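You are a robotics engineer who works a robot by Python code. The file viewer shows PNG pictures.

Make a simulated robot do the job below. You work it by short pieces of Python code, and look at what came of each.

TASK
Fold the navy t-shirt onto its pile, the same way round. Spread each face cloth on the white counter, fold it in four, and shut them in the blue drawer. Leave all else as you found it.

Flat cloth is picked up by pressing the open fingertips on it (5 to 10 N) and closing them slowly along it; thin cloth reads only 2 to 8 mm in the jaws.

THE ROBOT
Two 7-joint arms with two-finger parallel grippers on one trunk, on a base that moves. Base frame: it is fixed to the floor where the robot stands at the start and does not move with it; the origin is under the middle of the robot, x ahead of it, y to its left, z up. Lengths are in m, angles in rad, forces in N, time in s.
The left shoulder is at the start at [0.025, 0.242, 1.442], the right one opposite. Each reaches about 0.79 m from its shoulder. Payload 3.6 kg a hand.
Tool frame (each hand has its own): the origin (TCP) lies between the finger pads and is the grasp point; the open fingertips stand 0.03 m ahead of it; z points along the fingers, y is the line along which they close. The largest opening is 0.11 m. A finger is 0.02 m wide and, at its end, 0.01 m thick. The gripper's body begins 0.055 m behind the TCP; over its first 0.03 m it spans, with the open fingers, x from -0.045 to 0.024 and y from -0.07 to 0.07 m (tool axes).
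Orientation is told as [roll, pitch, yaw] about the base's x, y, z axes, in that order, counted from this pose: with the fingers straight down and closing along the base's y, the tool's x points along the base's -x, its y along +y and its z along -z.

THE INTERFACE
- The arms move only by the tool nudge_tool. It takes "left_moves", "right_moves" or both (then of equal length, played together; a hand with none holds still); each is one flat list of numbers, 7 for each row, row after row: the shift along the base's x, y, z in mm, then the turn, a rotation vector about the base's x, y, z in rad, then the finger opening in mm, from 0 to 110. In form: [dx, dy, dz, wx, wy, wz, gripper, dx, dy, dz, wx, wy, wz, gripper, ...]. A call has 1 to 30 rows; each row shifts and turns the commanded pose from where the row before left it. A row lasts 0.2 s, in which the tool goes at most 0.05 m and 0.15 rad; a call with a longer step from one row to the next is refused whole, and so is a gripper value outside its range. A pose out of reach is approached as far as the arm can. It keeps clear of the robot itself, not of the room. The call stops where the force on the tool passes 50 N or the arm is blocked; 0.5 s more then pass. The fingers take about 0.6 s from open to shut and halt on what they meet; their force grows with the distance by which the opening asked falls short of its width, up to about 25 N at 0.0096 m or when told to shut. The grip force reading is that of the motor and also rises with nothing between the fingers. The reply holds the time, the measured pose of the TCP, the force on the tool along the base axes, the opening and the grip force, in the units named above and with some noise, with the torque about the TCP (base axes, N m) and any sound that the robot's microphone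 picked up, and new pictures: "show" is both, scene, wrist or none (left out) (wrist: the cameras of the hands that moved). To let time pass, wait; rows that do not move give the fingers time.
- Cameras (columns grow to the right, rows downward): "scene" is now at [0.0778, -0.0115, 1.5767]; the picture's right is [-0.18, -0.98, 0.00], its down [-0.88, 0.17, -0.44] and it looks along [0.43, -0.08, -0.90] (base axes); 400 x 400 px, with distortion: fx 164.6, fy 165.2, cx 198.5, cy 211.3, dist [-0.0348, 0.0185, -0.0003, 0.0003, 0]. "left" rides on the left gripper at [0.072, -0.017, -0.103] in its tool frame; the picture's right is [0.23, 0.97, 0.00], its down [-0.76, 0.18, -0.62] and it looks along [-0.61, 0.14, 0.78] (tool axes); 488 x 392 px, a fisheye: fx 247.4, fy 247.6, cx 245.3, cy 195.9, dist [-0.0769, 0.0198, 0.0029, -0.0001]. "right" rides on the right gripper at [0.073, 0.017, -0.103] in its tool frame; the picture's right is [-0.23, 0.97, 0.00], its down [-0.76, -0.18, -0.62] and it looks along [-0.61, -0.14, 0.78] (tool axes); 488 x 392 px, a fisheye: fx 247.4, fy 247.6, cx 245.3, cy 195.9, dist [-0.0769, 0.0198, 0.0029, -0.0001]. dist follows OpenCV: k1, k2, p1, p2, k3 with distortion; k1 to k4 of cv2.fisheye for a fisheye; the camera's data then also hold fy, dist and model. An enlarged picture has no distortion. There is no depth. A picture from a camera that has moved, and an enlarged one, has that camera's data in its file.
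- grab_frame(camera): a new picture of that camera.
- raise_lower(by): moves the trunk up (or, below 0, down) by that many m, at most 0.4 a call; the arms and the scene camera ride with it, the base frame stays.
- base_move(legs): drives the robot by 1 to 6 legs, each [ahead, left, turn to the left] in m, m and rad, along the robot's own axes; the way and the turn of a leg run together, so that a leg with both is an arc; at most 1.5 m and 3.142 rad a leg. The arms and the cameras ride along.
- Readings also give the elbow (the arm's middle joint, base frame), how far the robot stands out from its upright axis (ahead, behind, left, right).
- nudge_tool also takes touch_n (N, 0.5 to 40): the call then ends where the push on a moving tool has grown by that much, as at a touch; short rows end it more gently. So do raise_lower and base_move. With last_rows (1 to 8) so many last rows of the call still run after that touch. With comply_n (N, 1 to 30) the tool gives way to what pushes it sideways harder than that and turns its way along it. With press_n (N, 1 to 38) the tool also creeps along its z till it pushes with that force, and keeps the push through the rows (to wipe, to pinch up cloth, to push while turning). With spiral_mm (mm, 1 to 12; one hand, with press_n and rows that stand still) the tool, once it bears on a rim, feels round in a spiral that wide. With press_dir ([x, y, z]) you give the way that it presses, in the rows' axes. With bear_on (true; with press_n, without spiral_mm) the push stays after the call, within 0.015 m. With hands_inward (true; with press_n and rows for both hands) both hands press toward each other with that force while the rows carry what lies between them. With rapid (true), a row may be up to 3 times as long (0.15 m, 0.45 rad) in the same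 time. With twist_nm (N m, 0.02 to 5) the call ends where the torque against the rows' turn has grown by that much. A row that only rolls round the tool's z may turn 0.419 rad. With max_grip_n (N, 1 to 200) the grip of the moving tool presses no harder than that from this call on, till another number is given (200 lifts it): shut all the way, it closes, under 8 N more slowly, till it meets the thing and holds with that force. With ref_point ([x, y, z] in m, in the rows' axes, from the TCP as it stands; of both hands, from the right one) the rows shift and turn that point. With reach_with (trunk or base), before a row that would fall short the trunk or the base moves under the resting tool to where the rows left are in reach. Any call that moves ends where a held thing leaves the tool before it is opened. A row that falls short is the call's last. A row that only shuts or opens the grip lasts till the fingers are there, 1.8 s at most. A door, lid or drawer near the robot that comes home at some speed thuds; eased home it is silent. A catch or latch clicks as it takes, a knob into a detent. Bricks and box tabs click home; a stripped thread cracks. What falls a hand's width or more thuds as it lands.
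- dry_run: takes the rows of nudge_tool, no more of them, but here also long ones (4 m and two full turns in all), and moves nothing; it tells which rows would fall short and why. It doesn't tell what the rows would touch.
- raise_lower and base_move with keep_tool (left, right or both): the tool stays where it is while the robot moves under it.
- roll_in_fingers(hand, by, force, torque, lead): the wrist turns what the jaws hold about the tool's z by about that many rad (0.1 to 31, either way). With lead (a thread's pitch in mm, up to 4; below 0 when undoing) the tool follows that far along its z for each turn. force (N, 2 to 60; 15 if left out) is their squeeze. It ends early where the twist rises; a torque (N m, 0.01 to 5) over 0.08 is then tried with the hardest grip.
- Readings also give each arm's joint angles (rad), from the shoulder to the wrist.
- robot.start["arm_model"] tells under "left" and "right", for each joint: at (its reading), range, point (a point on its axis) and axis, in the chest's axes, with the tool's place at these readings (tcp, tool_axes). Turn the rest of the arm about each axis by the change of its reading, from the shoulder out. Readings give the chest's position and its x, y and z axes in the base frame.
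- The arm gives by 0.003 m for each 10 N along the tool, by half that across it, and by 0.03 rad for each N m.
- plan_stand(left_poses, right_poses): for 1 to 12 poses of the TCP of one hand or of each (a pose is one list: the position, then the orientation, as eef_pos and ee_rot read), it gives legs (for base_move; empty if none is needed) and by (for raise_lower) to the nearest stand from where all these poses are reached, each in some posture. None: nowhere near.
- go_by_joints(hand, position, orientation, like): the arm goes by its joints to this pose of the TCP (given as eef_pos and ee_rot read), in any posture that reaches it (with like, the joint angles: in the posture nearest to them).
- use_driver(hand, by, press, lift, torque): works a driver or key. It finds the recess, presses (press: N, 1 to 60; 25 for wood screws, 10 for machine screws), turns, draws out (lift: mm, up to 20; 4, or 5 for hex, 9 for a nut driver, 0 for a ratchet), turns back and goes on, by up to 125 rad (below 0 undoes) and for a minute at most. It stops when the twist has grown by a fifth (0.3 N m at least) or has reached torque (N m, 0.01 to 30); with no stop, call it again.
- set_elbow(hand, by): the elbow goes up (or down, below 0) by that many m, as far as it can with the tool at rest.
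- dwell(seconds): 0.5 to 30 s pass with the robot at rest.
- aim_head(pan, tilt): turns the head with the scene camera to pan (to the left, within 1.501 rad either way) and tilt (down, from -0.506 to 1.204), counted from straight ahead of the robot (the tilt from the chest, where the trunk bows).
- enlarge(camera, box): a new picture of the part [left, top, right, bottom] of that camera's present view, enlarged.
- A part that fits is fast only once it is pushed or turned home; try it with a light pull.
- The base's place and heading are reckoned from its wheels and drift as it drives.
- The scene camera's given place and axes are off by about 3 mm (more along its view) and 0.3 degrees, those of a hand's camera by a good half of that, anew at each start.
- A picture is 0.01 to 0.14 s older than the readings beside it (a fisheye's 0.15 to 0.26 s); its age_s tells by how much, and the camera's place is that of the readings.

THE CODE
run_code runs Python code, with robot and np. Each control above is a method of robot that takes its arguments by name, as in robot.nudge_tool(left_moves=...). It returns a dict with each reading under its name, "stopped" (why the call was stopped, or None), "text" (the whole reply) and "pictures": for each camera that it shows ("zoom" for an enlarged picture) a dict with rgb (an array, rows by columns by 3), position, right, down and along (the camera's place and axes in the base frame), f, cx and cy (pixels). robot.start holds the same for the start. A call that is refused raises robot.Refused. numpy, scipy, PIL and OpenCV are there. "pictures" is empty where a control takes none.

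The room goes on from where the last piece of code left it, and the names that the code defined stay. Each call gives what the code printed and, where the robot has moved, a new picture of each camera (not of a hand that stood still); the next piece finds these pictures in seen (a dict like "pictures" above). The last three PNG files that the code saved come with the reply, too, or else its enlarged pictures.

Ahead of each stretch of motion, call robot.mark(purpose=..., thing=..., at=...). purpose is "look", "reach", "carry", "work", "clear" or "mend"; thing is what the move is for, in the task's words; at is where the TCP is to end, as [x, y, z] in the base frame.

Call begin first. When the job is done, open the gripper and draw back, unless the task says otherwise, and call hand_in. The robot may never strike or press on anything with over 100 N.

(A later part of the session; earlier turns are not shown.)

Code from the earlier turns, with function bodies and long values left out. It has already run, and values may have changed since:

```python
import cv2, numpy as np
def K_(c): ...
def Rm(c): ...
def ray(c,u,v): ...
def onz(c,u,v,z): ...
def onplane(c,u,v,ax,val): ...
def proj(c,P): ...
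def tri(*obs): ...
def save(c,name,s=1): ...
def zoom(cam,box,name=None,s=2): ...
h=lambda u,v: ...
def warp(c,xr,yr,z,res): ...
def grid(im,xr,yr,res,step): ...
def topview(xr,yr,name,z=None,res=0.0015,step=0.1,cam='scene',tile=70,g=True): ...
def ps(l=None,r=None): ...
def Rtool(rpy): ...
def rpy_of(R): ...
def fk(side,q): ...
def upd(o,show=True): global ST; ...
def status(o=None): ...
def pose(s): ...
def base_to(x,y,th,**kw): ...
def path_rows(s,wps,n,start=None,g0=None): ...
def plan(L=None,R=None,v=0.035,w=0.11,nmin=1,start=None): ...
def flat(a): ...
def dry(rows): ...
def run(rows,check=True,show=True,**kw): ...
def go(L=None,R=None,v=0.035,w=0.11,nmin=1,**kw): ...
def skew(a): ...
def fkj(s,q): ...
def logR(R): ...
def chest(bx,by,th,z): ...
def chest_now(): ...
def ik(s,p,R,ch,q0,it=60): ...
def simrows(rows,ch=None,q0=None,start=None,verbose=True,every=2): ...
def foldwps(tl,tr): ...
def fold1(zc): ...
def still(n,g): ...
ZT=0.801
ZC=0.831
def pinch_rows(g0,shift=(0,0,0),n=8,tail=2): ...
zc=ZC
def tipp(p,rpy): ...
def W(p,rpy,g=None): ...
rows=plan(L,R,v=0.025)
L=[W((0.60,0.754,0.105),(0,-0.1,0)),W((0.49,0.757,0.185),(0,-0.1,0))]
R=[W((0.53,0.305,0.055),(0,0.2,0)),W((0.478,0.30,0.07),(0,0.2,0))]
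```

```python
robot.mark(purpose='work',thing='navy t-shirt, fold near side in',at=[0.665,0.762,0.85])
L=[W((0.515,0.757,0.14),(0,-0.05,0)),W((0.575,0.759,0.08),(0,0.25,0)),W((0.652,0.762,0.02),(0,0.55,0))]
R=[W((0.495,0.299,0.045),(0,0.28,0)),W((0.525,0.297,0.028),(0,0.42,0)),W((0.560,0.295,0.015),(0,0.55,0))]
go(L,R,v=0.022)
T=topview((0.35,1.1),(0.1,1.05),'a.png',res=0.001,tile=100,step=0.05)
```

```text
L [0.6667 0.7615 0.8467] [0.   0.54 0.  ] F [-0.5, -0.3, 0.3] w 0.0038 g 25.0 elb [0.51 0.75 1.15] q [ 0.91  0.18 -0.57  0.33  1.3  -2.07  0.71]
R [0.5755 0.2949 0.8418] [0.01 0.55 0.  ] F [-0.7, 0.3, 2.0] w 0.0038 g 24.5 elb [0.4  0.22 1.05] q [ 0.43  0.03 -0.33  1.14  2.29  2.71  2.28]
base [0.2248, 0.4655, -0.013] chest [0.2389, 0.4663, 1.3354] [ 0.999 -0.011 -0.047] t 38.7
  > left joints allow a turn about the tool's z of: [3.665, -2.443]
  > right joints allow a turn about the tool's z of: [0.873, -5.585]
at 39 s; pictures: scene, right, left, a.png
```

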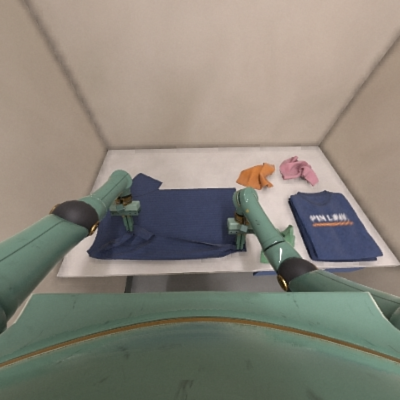

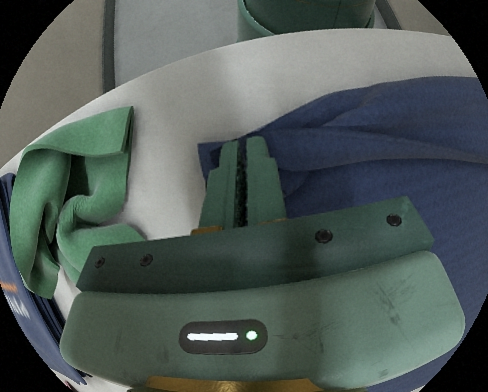

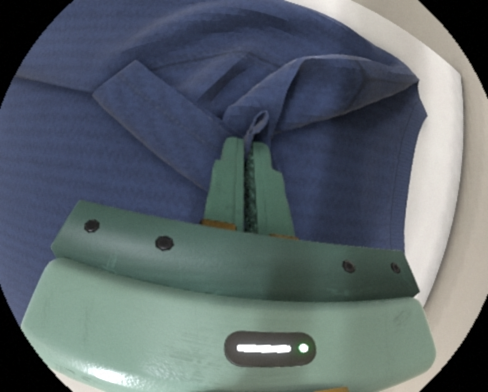

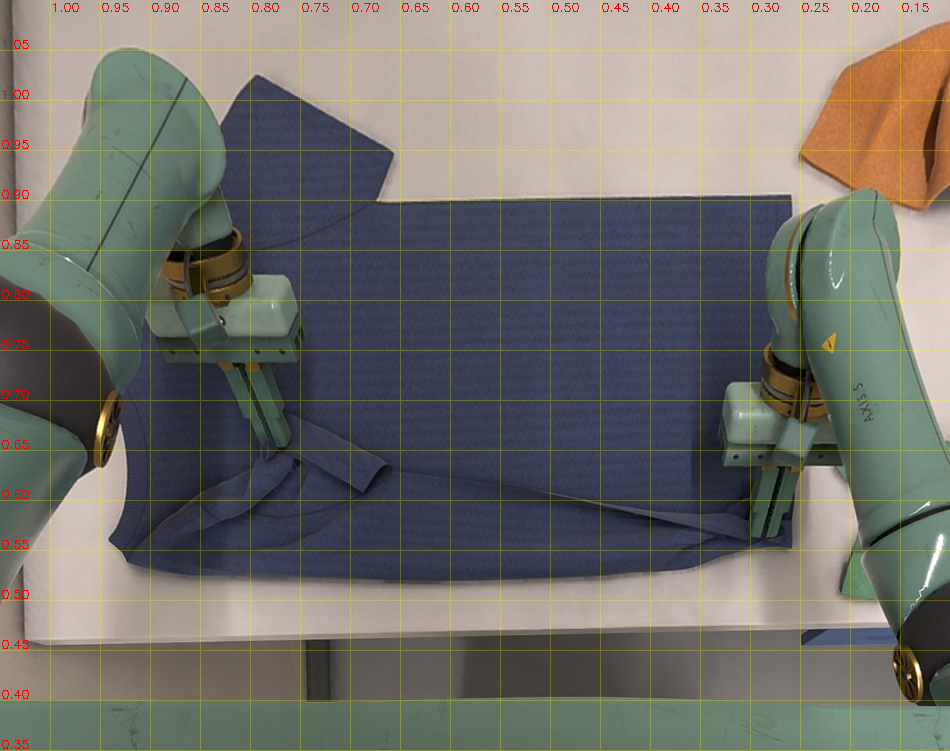

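```python
zoom('right',[150,60,400,260],'a.png',2)
zoom('left',[80,0,440,260],'b.png',2)
zoom('scene',[190,205,260,275],'c.png',2)
```

```text
at 39 s; pictures: a.png, b.png, c.png
```

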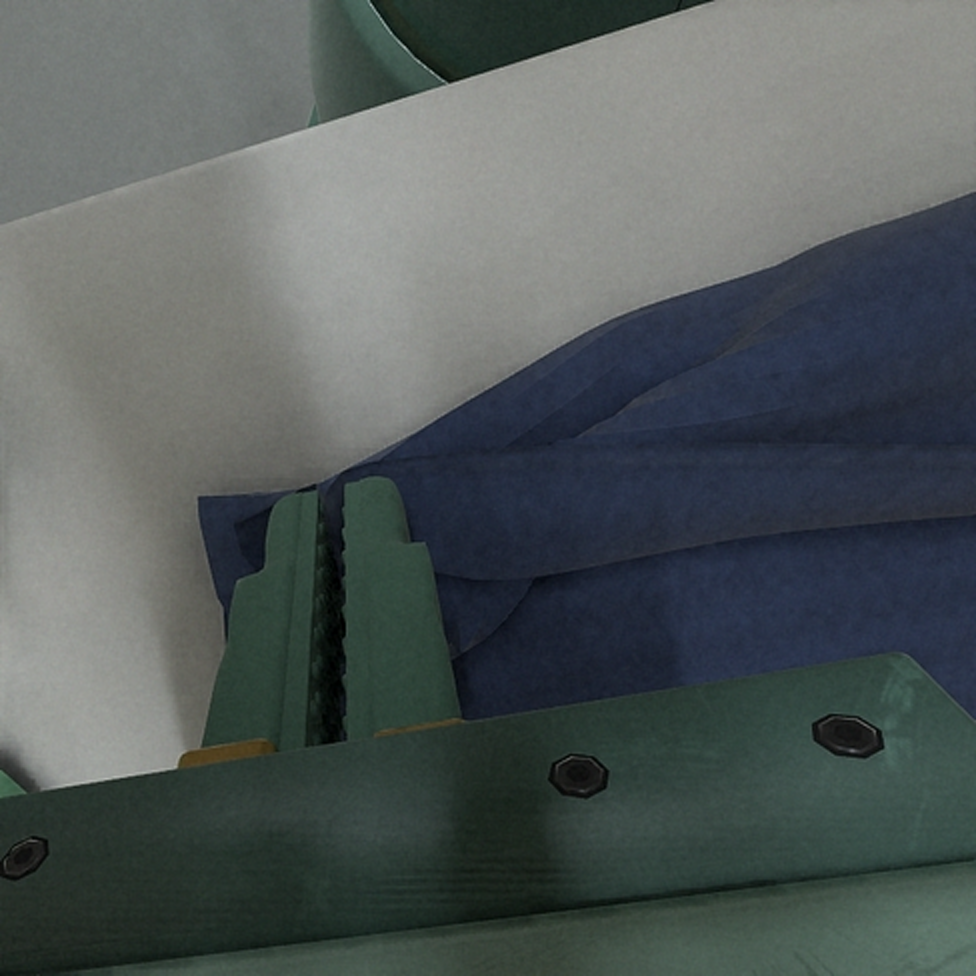

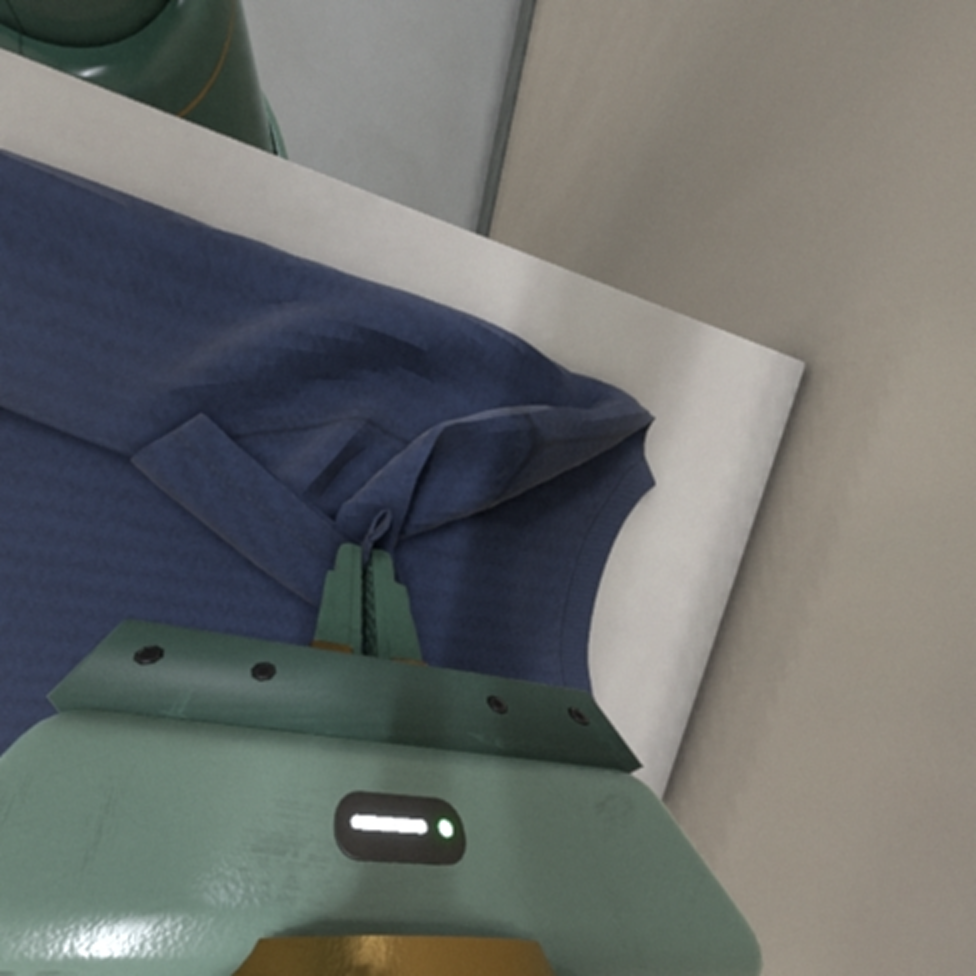

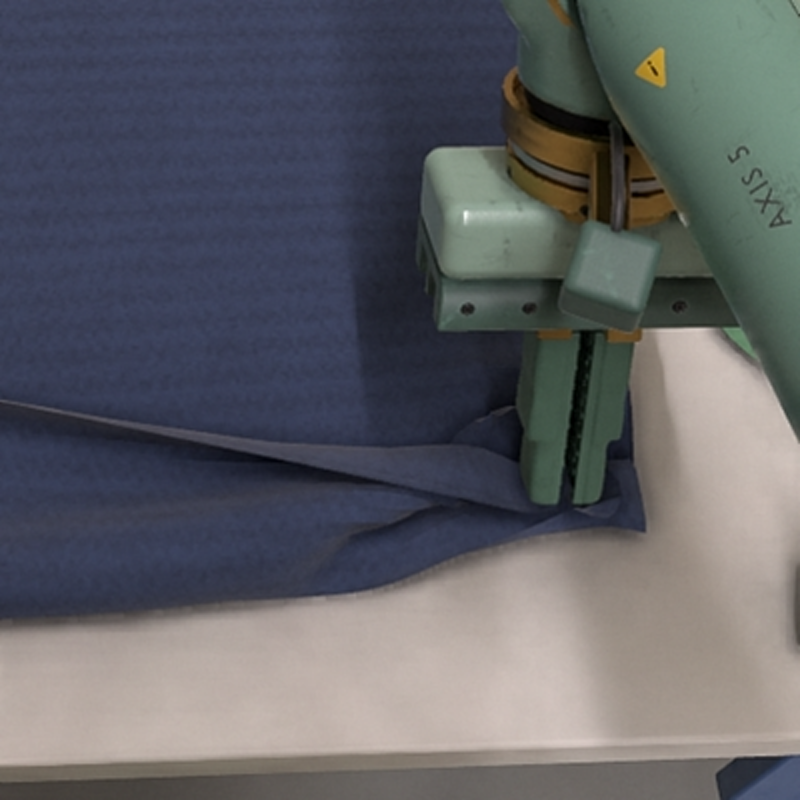

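```python
robot.mark(purpose='mend',thing='navy t-shirt, near fold',at=[0.69,0.762,0.87])
L=[W((0.645,0.762,0.055),(0,0.4,0)),W((0.675,0.762,0.055),(0,0.3,0))]
R=[W((0.515,0.29,0.055),(0,0.5,-0.2)),W((0.485,0.283,0.088),(0,0.45,-0.5))]
rows=plan(L,R,v=0.02); _=simrows(rows,every=3); print(dry(rows))
run(rows)
T=topview((0.35,1.1),(0.1,1.05),'a.png',res=0.001,tile=100,step=0.05)
```

```text
l 0 [0.66 0.76 0.86] err 0.000 q [ 0.78  0.26 -0.5   0.65  1.4  -2.27  0.92] elb [0.49 0.77 1.13]
l 3 [0.66 0.76 0.88] err 0.000 q [ 0.62  0.36 -0.43  1.09  1.51 -2.41  1.12] elb [0.44 0.8  1.1 ]
l 5 [0.68 0.76 0.88] err 0.000 q [ 0.66  0.34 -0.43  1.02  1.4  -2.29  1.01] elb [0.46 0.8  1.11]
r 0 [0.57 0.29 0.85] err 0.000 q [ 0.39  0.07 -0.36  1.24  2.29  2.79  2.29] elb [0.39 0.21 1.05]
r 3 [0.52 0.28 0.89] err 0.000 q [ 0.24  0.32 -0.46  1.7   2.63  2.83  2.77] elb [0.34 0.14 1.05]
r 5 [0.5  0.28 0.92] err 0.000 q [ 0.13  0.37 -0.37  1.89  2.67  2.83  2.97] elb [0.31 0.12 1.04]
every row is in reach
L [0.6838 0.7617 0.884 ] [-0.   0.3 -0. ] F [-1.3, -2.4, -0.1] w 0.0038 g 25.5 elb [0.46 0.79 1.1 ] q [ 0.65  0.32 -0.39  1.02  1.38 -2.31  1.  ]
R [0.4961 0.2767 0.9157] [ 0.    0.45 -0.5 ] F [1.1, 2.7, -0.9] w 0.0038 g 23.2 elb [0.3  0.12 1.04] q [ 0.12  0.36 -0.36  1.9   2.62  2.88  2.93]
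base [0.2248, 0.4655, -0.013] chest [0.2394, 0.4663, 1.3349] [ 0.999 -0.011 -0.048] t 40.7
  > left joints allow a turn about the tool's z of: [4.014, -2.967]
  > right joints allow a turn about the tool's z of: [0.0, -6.109]
at 41 s; pictures: scene, right, left, a.png
```

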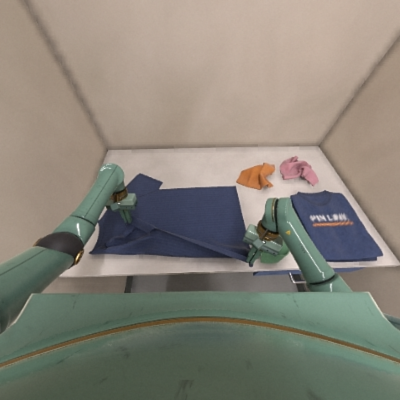

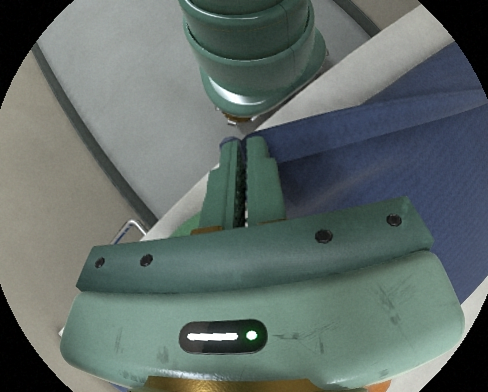

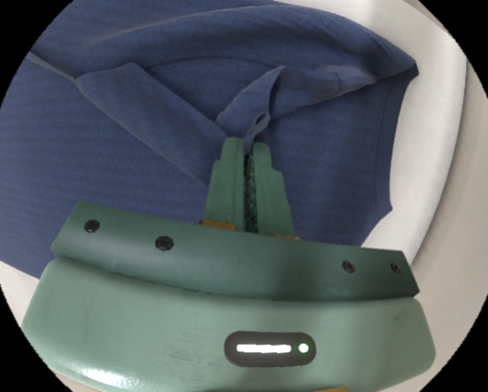

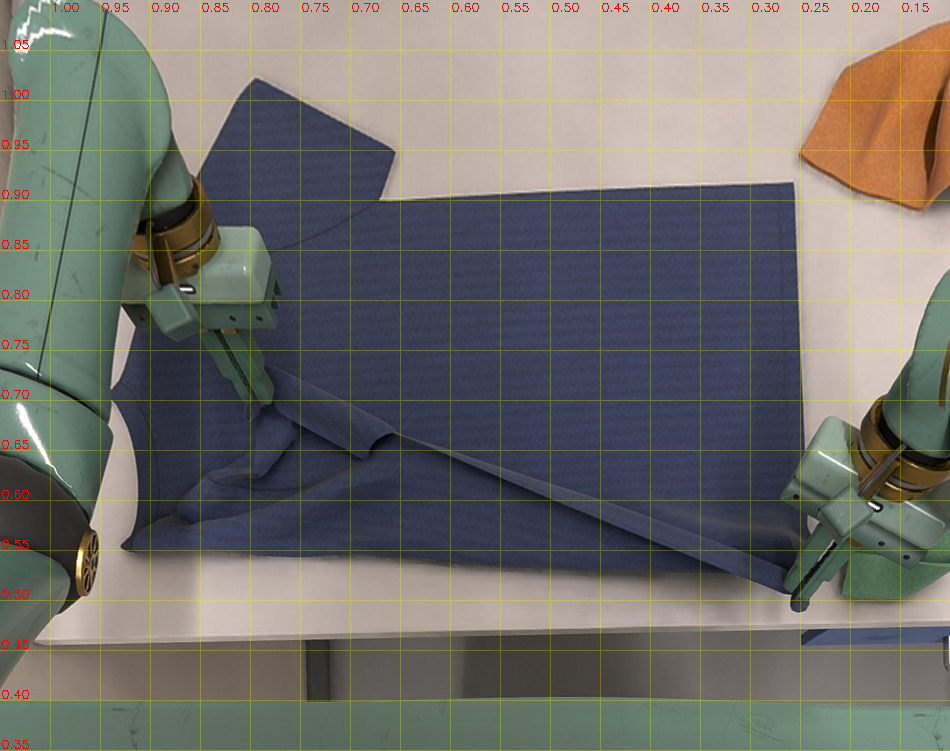

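```python
robot.mark(purpose='mend',thing='navy t-shirt, near fold',at=[0.302,0.75,0.85])
go([W((0.63,0.748,0.085),(0,0.05,0)),W((0.56,0.746,0.14),(0,-0.1,0))],[W((0.50,0.305,0.075),(0,0.25,-0.2)),W((0.49,0.314,0.065),(0,0.05,0))],v=0.025,show=False)
base_to(0.125,0.4655,-0.013,keep_tool='both')
L=[W((0.47,0.746,0.165),(0,-0.3,0)),W((0.365,0.748,0.12),(0,-0.15,0)),W((0.302,0.750,0.02),(0,0,0))]
R=[W((0.475,0.314,0.062),(0,0,0)),W((0.445,0.314,0.05),(0,0,0)),W((0.420,0.313,0.02),(0,0,0))]
go(L,R,v=0.025)
T=topview((0.3,1.1),(0.1,1.05),'a.png',res=0.001,tile=100,step=0.05)
```

```text
L [0.5564 0.7482 0.9703] [ 0.  -0.1  0. ] F [-0.2, -0.2, -0.1] w 0.0038 g 24.6 elb [0.28 0.84 1.08] q [ 0.36  0.48 -0.3   1.82  1.41 -2.36  1.28]
R [0.4913 0.3149 0.8953] [-0.    0.05  0.  ] F [-0.3, -0.3, -0.1] w 0.0038 g 23.9 elb [0.23 0.21 1.03] q [ 0.21  0.06 -0.36  1.73  2.33  2.45  2.57]
base [0.1227, 0.4685, -0.009] chest [0.1394, 0.4672, 1.335] [ 0.999 -0.008 -0.048] t 46.0
L [0.3013 0.7498 0.8509] [ 0. -0. -0.] F [0.2, 0.0, 0.0] w 0.0038 g 24.8 elb [0.04 0.88 1.1 ] q [-0.51  0.58 -0.22  2.19  0.9  -1.78  1.04]
R [0.4198 0.3135 0.8511] [ 0.  0. -0.] F [0.0, 0.1, -0.3] w 0.0038 g 24.1 elb [0.14 0.25 1.02] q [-0.1  -0.05 -0.26  1.87  2.31  2.16  2.62]
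base [0.1227, 0.4685, -0.009] chest [0.1387, 0.4669, 1.3354] [ 0.999 -0.008 -0.048] t 49.2
  > left joints allow a turn about the tool's z of: [4.538, -1.745]
  > right joints allow a turn about the tool's z of: [0.0, -6.283]
at 49 s; pictures: scene, right, left, a.png
```

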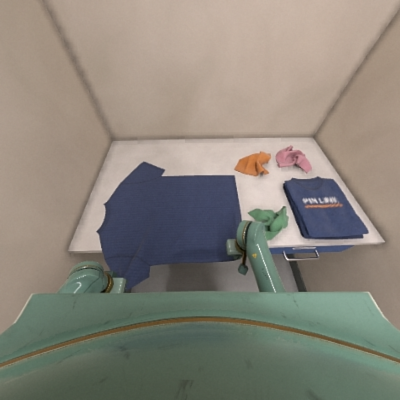

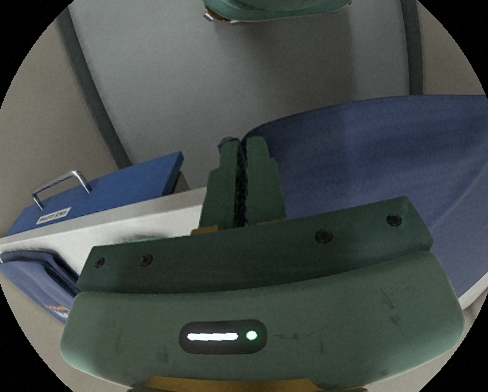

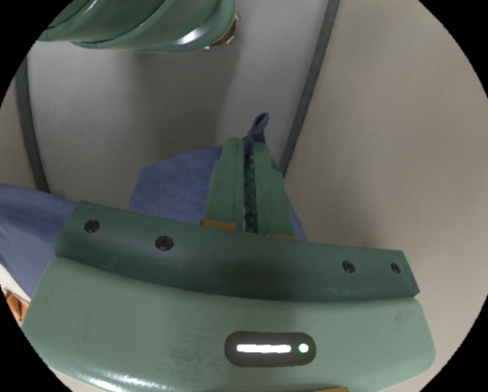

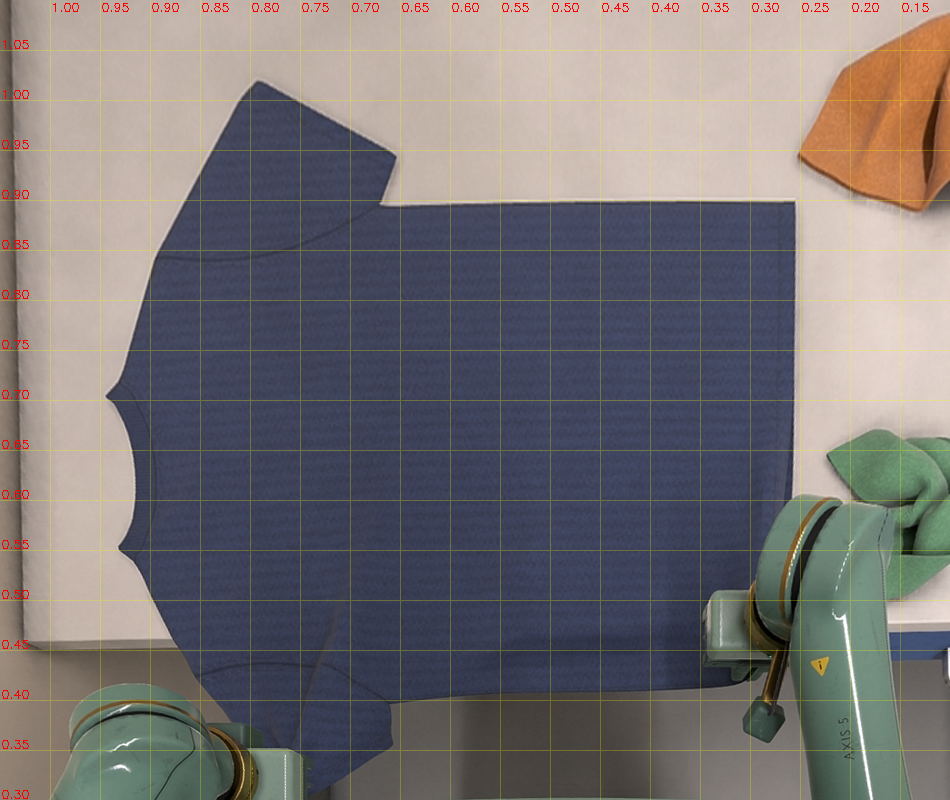

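```python
robot.mark(purpose='work',thing='navy t-shirt, fold near side in',at=[0.635,0.748,0.86])
L=[W((0.37,0.749,0.115),(0,-0.1,0)),W((0.45,0.748,0.152),(0,-0.2,0)),W((0.51,0.748,0.145),(0,-0.12,0)),W((0.578,0.748,0.08),(0,0.05,0)),W((0.628,0.748,0.032),(0,0.15,0))]
R=[W((0.447,0.313,0.042),(0,0,0)),W((0.47,0.313,0.052),(0,0.05,0)),W((0.495,0.313,0.055),(0,0.12,0)),W((0.514,0.313,0.042),(0,0.2,0)),W((0.527,0.313,0.032),(0,0.25,0))]
rows=plan(L,R,v=0.022); _=simrows(rows,every=4); run(rows)
T=topview((0.35,1.1),(0.1,1.05),'a.png',res=0.001,tile=100,step=0.05)
```

```text
l 0 [0.31 0.75 0.86] err 0.000 q [-0.51  0.58 -0.2   2.22  0.93 -1.82  1.07] elb [0.05 0.88 1.1 ]
l 4 [0.36 0.75 0.94] err 0.000 q [-0.35  0.61 -0.14  2.38  1.2  -2.14  1.28] elb [0.09 0.88 1.09]
l 8 [0.44 0.75 0.98] err 0.000 q [-0.06  0.61 -0.18  2.31  1.36 -2.3   1.38] elb [0.16 0.88 1.07]
l 12 [0.52 0.75 0.97] err 0.000 q [ 0.28  0.52 -0.29  1.92  1.47 -2.39  1.35] elb [0.25 0.86 1.07]
l 16 [0.59 0.75 0.9 ] err 0.000 q [ 0.52  0.36 -0.36  1.33  1.26 -2.18  1.02] elb [0.32 0.81 1.08]
l 19 [0.63 0.75 0.86] err 0.000 q [ 0.76  0.25 -0.44  0.78  1.1  -1.9   0.74] elb [0.38 0.77 1.12]
r 0 [0.42 0.31 0.85] err 0.000 q [-0.09 -0.04 -0.26  1.87  2.3   2.17  2.61] elb [0.14 0.25 1.02]
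r 4 [0.44 0.31 0.87] err 0.000 q [-0.01 -0.02 -0.27  1.86  2.28  2.27  2.57] elb [0.17 0.24 1.02]
r 8 [0.47 0.31 0.88] err 0.000 q [ 0.11 -0.   -0.29  1.78  2.26  2.4   2.52] elb [0.2  0.23 1.03]
r 12 [0.5  0.31 0.88] err 0.000 q [ 0.28  0.   -0.29  1.58  2.27  2.49  2.47] elb [0.25 0.23 1.04]
r 16 [0.52 0.31 0.87] err 0.000 q [ 0.37 -0.03 -0.26  1.38  2.3   2.45  2.46] elb [0.28 0.24 1.05]
r 19 [0.53 0.31 0.86] err 0.000 q [ 0.43 -0.06 -0.23  1.25  2.32  2.4   2.47] elb [0.3  0.25 1.06]
L [0.6331 0.7486 0.8635] [-0.    0.15 -0.  ] F [0.0, 0.0, 0.2] w 0.0038 g 24.9 elb [0.38 0.77 1.12] q [ 0.76  0.25 -0.45  0.79  1.11 -1.9   0.74]
R [0.5342 0.3126 0.8618] [0.   0.24 0.01] F [-0.4, 0.0, 0.1] w 0.0038 g 23.7 elb [0.3  0.25 1.05] q [ 0.42 -0.07 -0.2   1.26  2.29  2.4   2.44]
base [0.1227, 0.4685, -0.009] chest [0.1388, 0.4669, 1.3348] [ 0.999 -0.008 -0.048] t 53.9
  > left joints allow a turn about the tool's z of: [3.665, -2.793]
  > right joints allow a turn about the tool's z of: [0.524, -5.76]
at 55 s; pictures: scene, right, left, a.png
```

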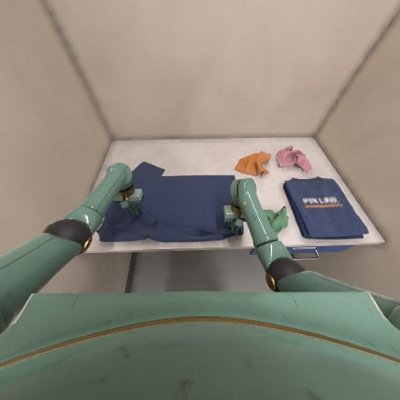

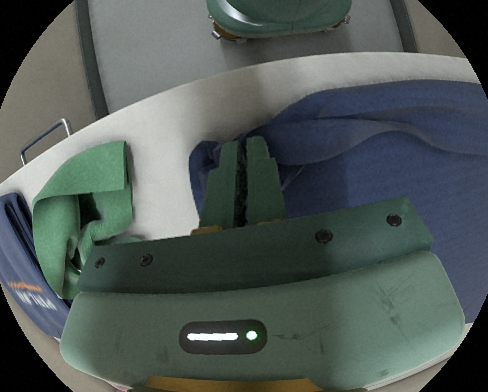

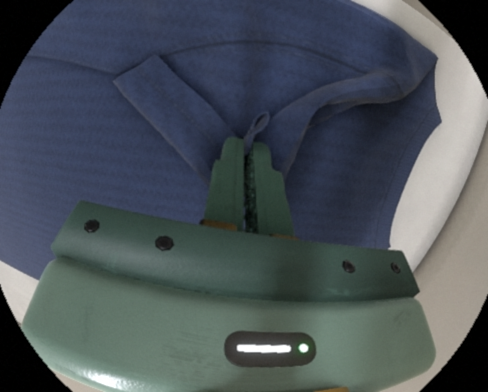

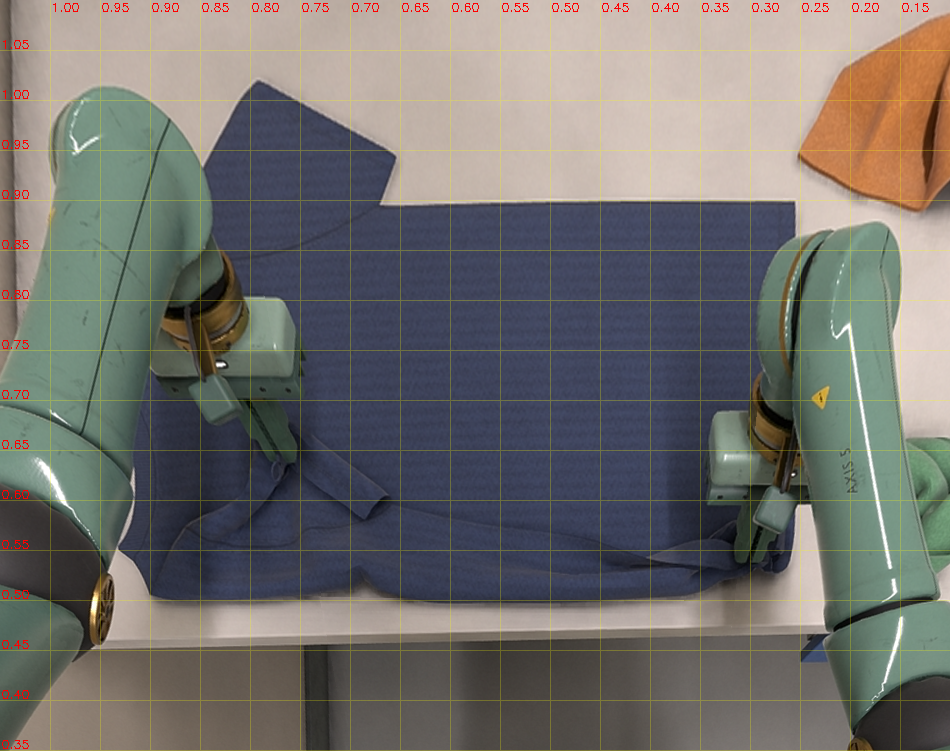

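```python
robot.mark(purpose='clear',thing='navy t-shirt, near side',at=[0.66,0.755,0.87])
L=[W((0.643,0.748,0.026),(0,0.15,0),0),W((0.645,0.752,0.026),(0,0.15,0),25),W((0.655,0.756,0.03),(0,0.1,0),50)]
R=[W((0.545,0.313,0.03),(0,0.25,0),0),W((0.547,0.303,0.03),(0,0.25,0),25),W((0.557,0.294,0.034),(0,0.2,0),50)]
go(L,R,v=0.007)
T=topview((0.35,1.1),(0.1,1.05),'a.png',res=0.001,tile=100,step=0.05)
```

```text
L [0.6581 0.7558 0.8602] [ 0.    0.11 -0.  ] F [-0.3, 0.1, 0.0] w 0.0502 g 0.1 elb [0.4  0.76 1.14] q [ 0.87  0.22 -0.48  0.57  1.04 -1.72  0.6 ]
R [0.5632 0.2939 0.8641] [ 0.   0.2 -0. ] F [-0.1, 0.1, 0.1] w 0.0502 g 0.0 elb [0.32 0.25 1.07] q [ 0.48 -0.07 -0.15  1.18  2.34  2.3   2.46]
base [0.1227, 0.4685, -0.009] chest [0.139, 0.4671, 1.3349] [ 0.999 -0.008 -0.048] t 56.5
  > left joints allow a turn about the tool's z of: [3.665, -2.443]
  > right joints allow a turn about the tool's z of: [0.524, -5.76]
at 57 s; pictures: scene, right, left, a.png
```

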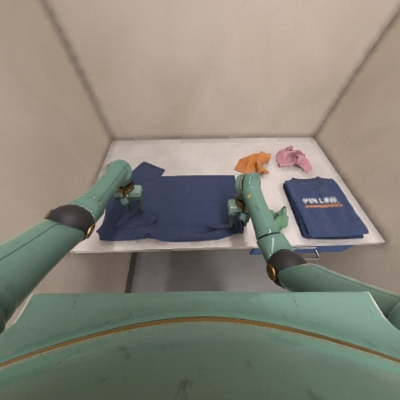

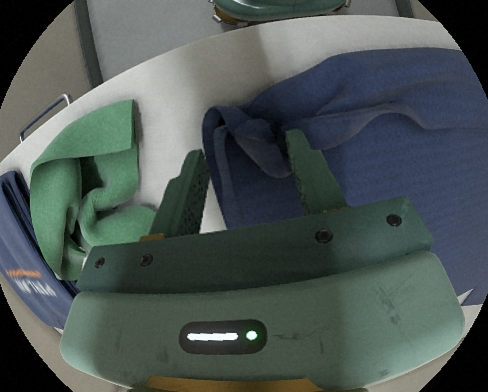

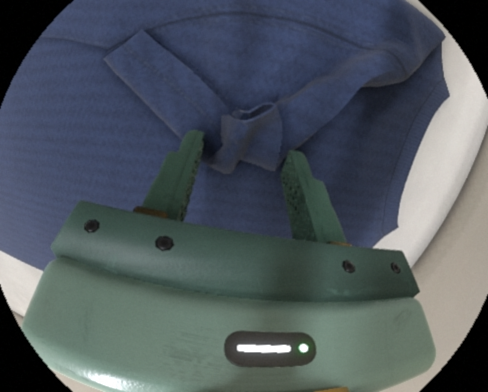

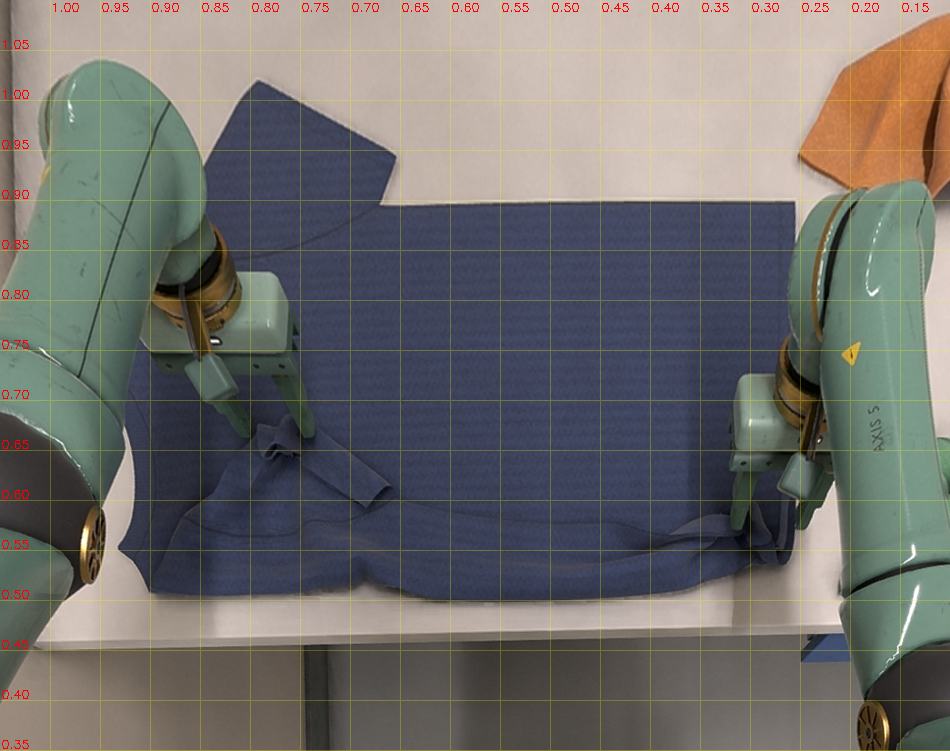

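```python
za=zoom('right',[170,40,430,230],'a.png',2)
zb=zoom('left',[90,10,400,220],'b.png',2)
zc_=zoom('scene',[190,200,255,265],'c.png',2)
```

```text
at 57 s; pictures: a.png, b.png, c.png
```

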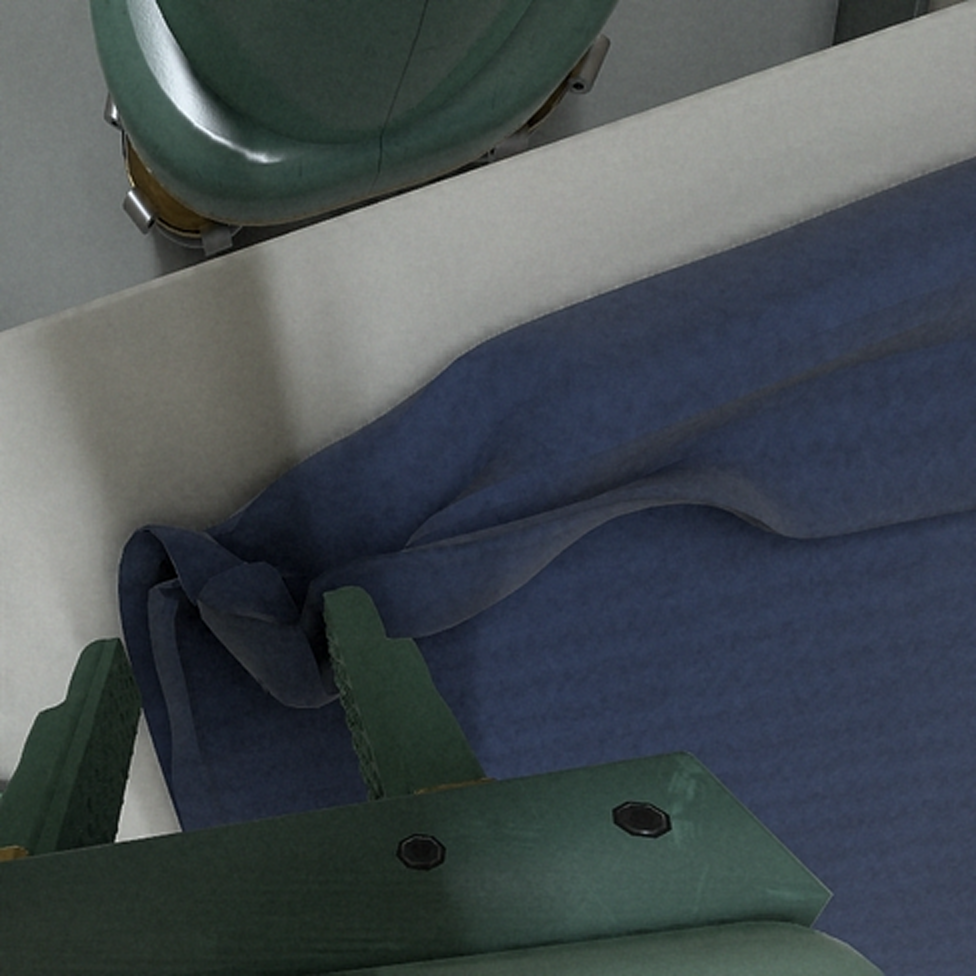

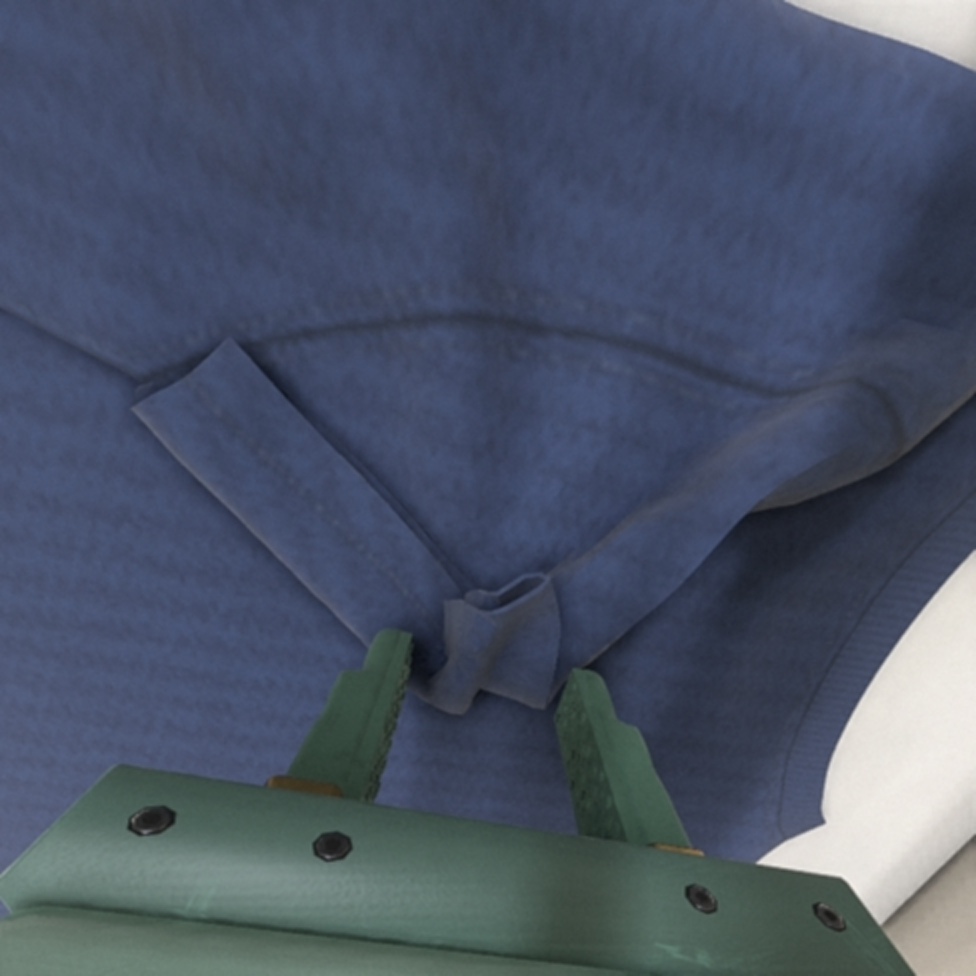

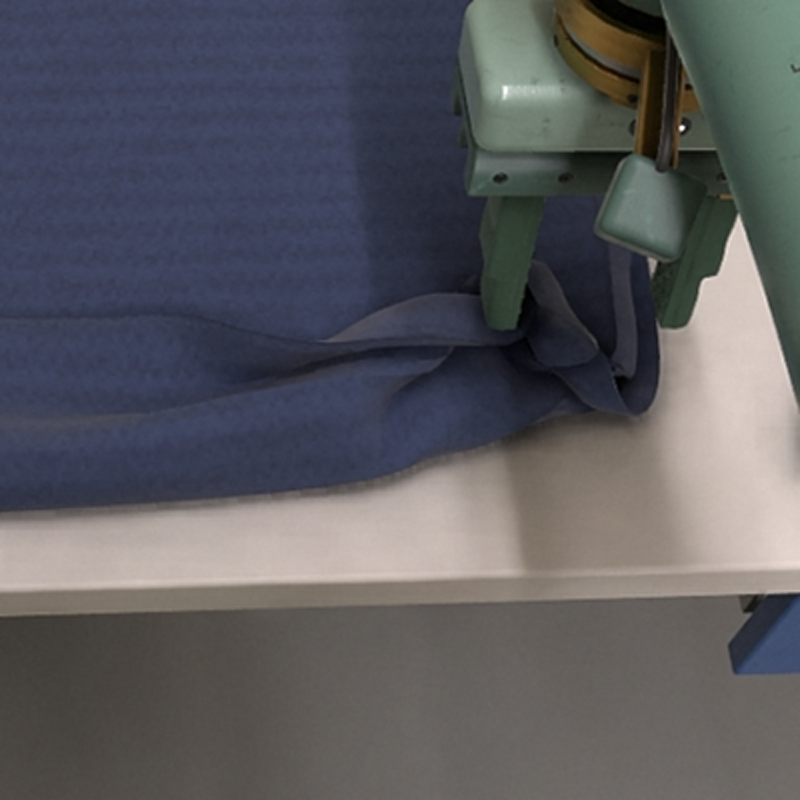

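```python
for n,a,c in [('loop',(150,527),(635,412)),('tipA',(200,600),(598,352)),('tipB',(247,562),(575,372)),('tipC',(298,622),(535,338)),('ridge end',(300,707),(538,262)),('edge1',(410,548),(452,347)),('edge2',(600,490),(325,342)),('edge3',(790,537),(190,318)),('strip',(160,590),(625,372))]:
    print(n,tri((za,*h(*a)),(zc_,*h(*c))))
zoom('right',[190,90,310,200],'a.png',2)
zoom('scene',[222,215,252,245],'b.png',2)
```

```text
loop (array([0.5228, 0.2803, 0.8303]), [0.0031, 0.0031])
tipA (array([0.54  , 0.2915, 0.8428]), [0.0013, 0.0013])
tipB (array([0.5325, 0.3026, 0.8452]), [0.0031, 0.0031])
tipC (array([0.5495, 0.3123, 0.8386]), [0.0027, 0.0027])
ridge end (array([0.5649, 0.3111, 0.8609]), [0.0008, 0.0008])
edge1 (array([0.5401, 0.3411, 0.8444]), [0.0011, 0.0011])
edge2 (array([0.5409, 0.3838, 0.8405]), [0.0045, 0.0045])
edge3 (array([0.5609, 0.4319, 0.8271]), [0.0014, 0.0014])
strip (array([0.538 , 0.28  , 0.8304]), [0.0017, 0.0017])
at 57 s; pictures: a.png, b.png
```

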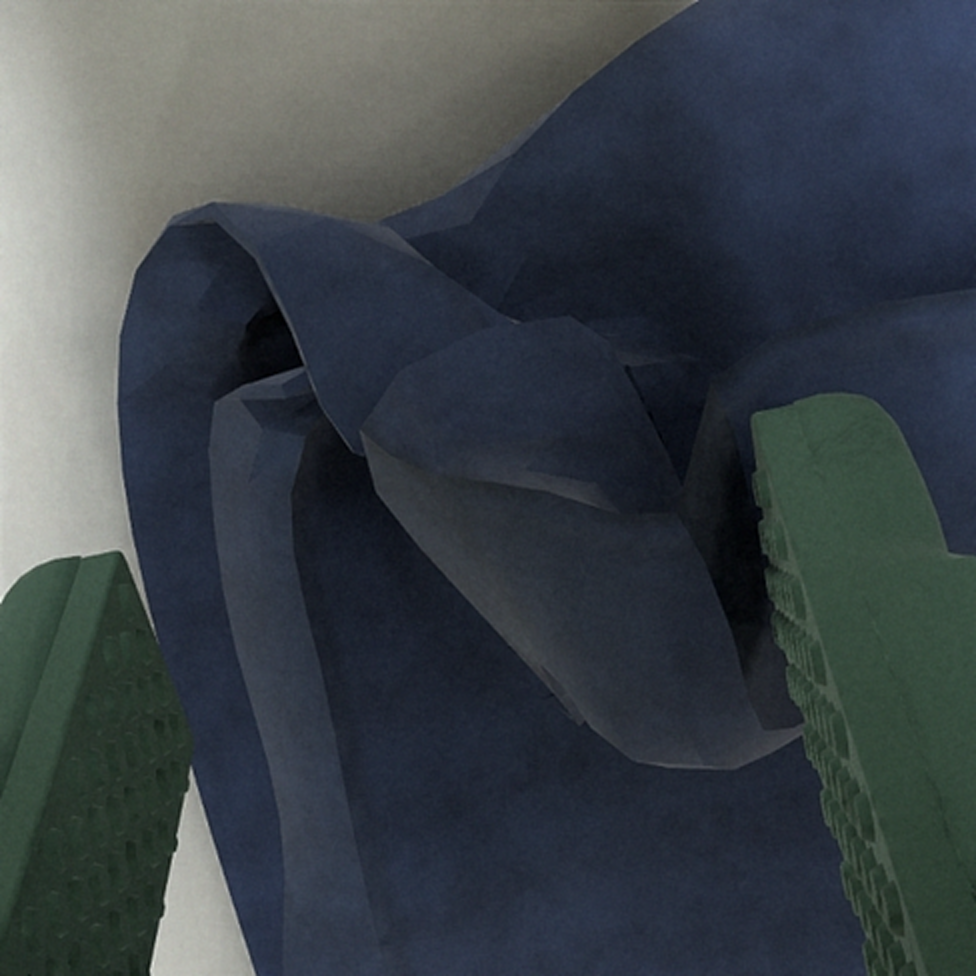

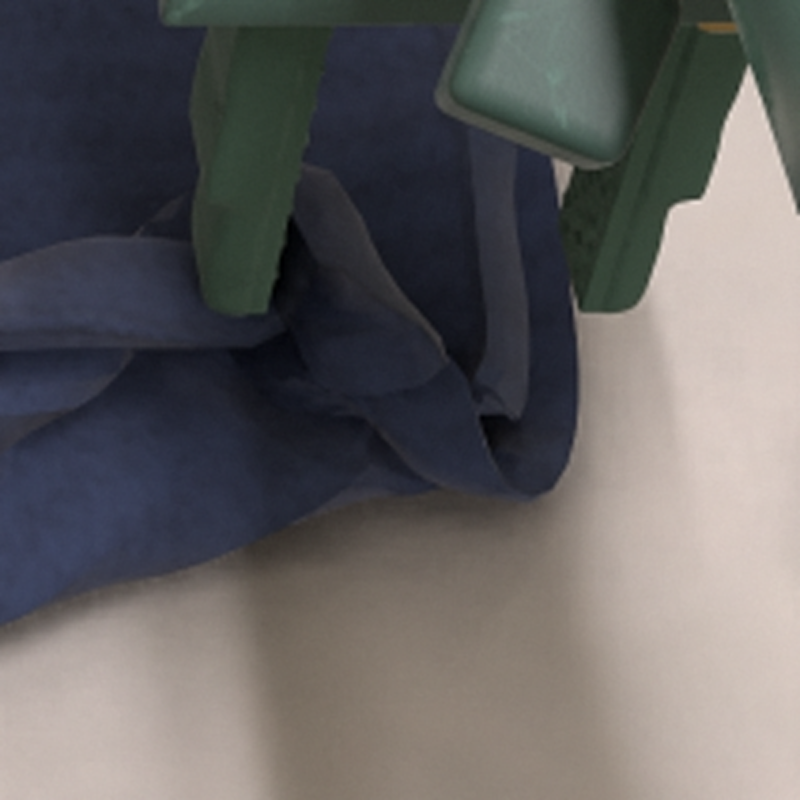

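```python
robot.mark(purpose='work',thing='navy t-shirt, smooth the flap',at=[0.72,0.757,0.84])
L=[W((0.64,0.757,0.05),(0,0.05,0),35),W((0.602,0.757,0.04),(0,0,0),14),W((0.602,0.757,0.010),(0,-0.05,0),12),W((0.66,0.757,0.009),(0,-0.2,0),12),W((0.725,0.76,0.008),(0,-0.35,0),12),W((0.74,0.765,0.06),(0,-0.4,0),30)]
R=[W((0.545,0.305,0.072),(0,0.1,0),45),W((0.508,0.326,0.065),(0,0,0),38),W((0.510,0.326,0.034),(0,0,0),38),W((0.59,0.315,0.021),(0,0,0),38),W((0.665,0.298,0.011),(0,-0.1,0),38),W((0.68,0.295,0.06),(0,-0.15,0),40)]
rows=plan(L,R,v=0.016); print(len(rows['left'])); run(rows)
T=topview((0.35,1.1),(0.1,1.05),'a.png',res=0.001,tile=100,step=0.05)
```

```text
23
L [0.7275 0.7646 0.8887] [ 0.  -0.4  0. ] F [-0.1, -0.2, 0.2] w 0.0311 g 0.0 elb [0.37 0.79 1.12] q [ 0.72  0.32 -0.46  0.92  0.81 -1.27  0.53]
R [0.6759 0.295  0.8911] [ 0.   -0.14  0.  ] F [-0.1, 0.0, -0.1] w 0.0381 g 0.1 elb [0.36 0.28 1.1 ] q [ 0.67 -0.19  0.08  0.97  2.4   1.74  2.64]
base [0.1227, 0.4685, -0.009] chest [0.1391, 0.467, 1.3345] [ 0.999 -0.008 -0.048] t 61.9
  > left joints allow a turn about the tool's z of: [3.665, -3.665]
  > right joints allow a turn about the tool's z of: [0.349, -5.934]
at 62 s; pictures: scene, right, left, a.png
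```

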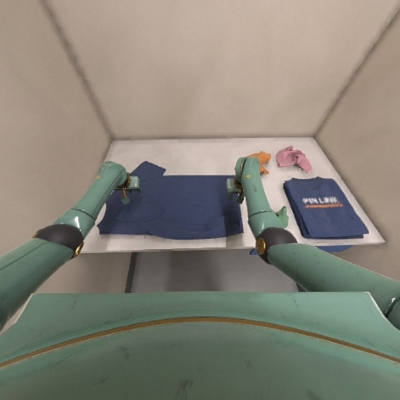

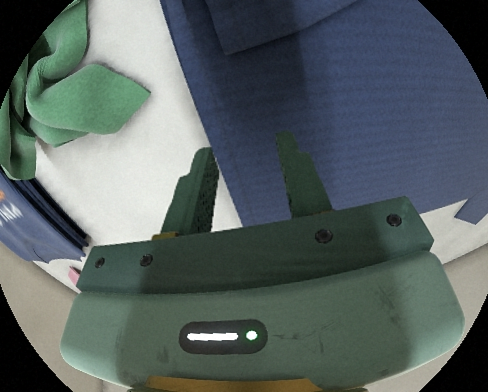

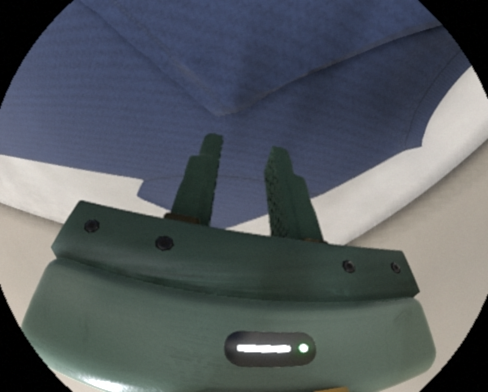

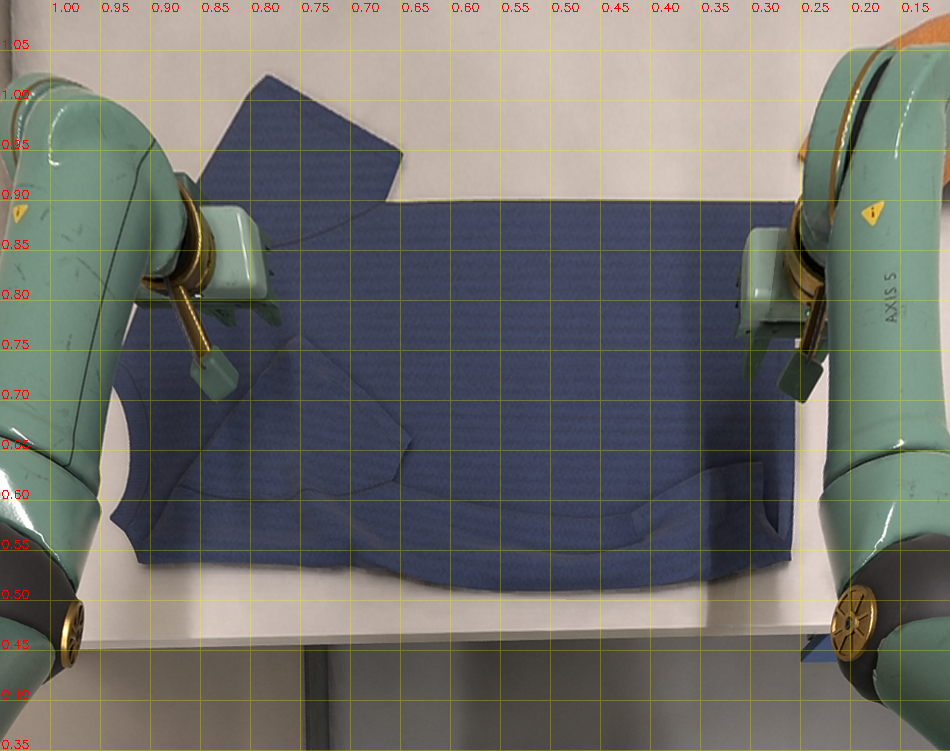

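```python
def boost(c,gain=1.8):
    im=c['rgb'] if isinstance(c,dict) else c
    return np.clip(255*(im/255.*gain)**1.2,0,255).astype(np.uint8)
z=zoom('scene',[95,150,250,255]); save(boost(z,2.2),'a.png',2.5)
z=zoom('right',[150,0,488,200]); save(boost(z,2.2),'b.png',2)
z=zoom('left',[0,0,488,100]); save(boost(z,2.2),'c.png',2)
```

```text
at 62 s; pictures: a.png, b.png, c.png
```

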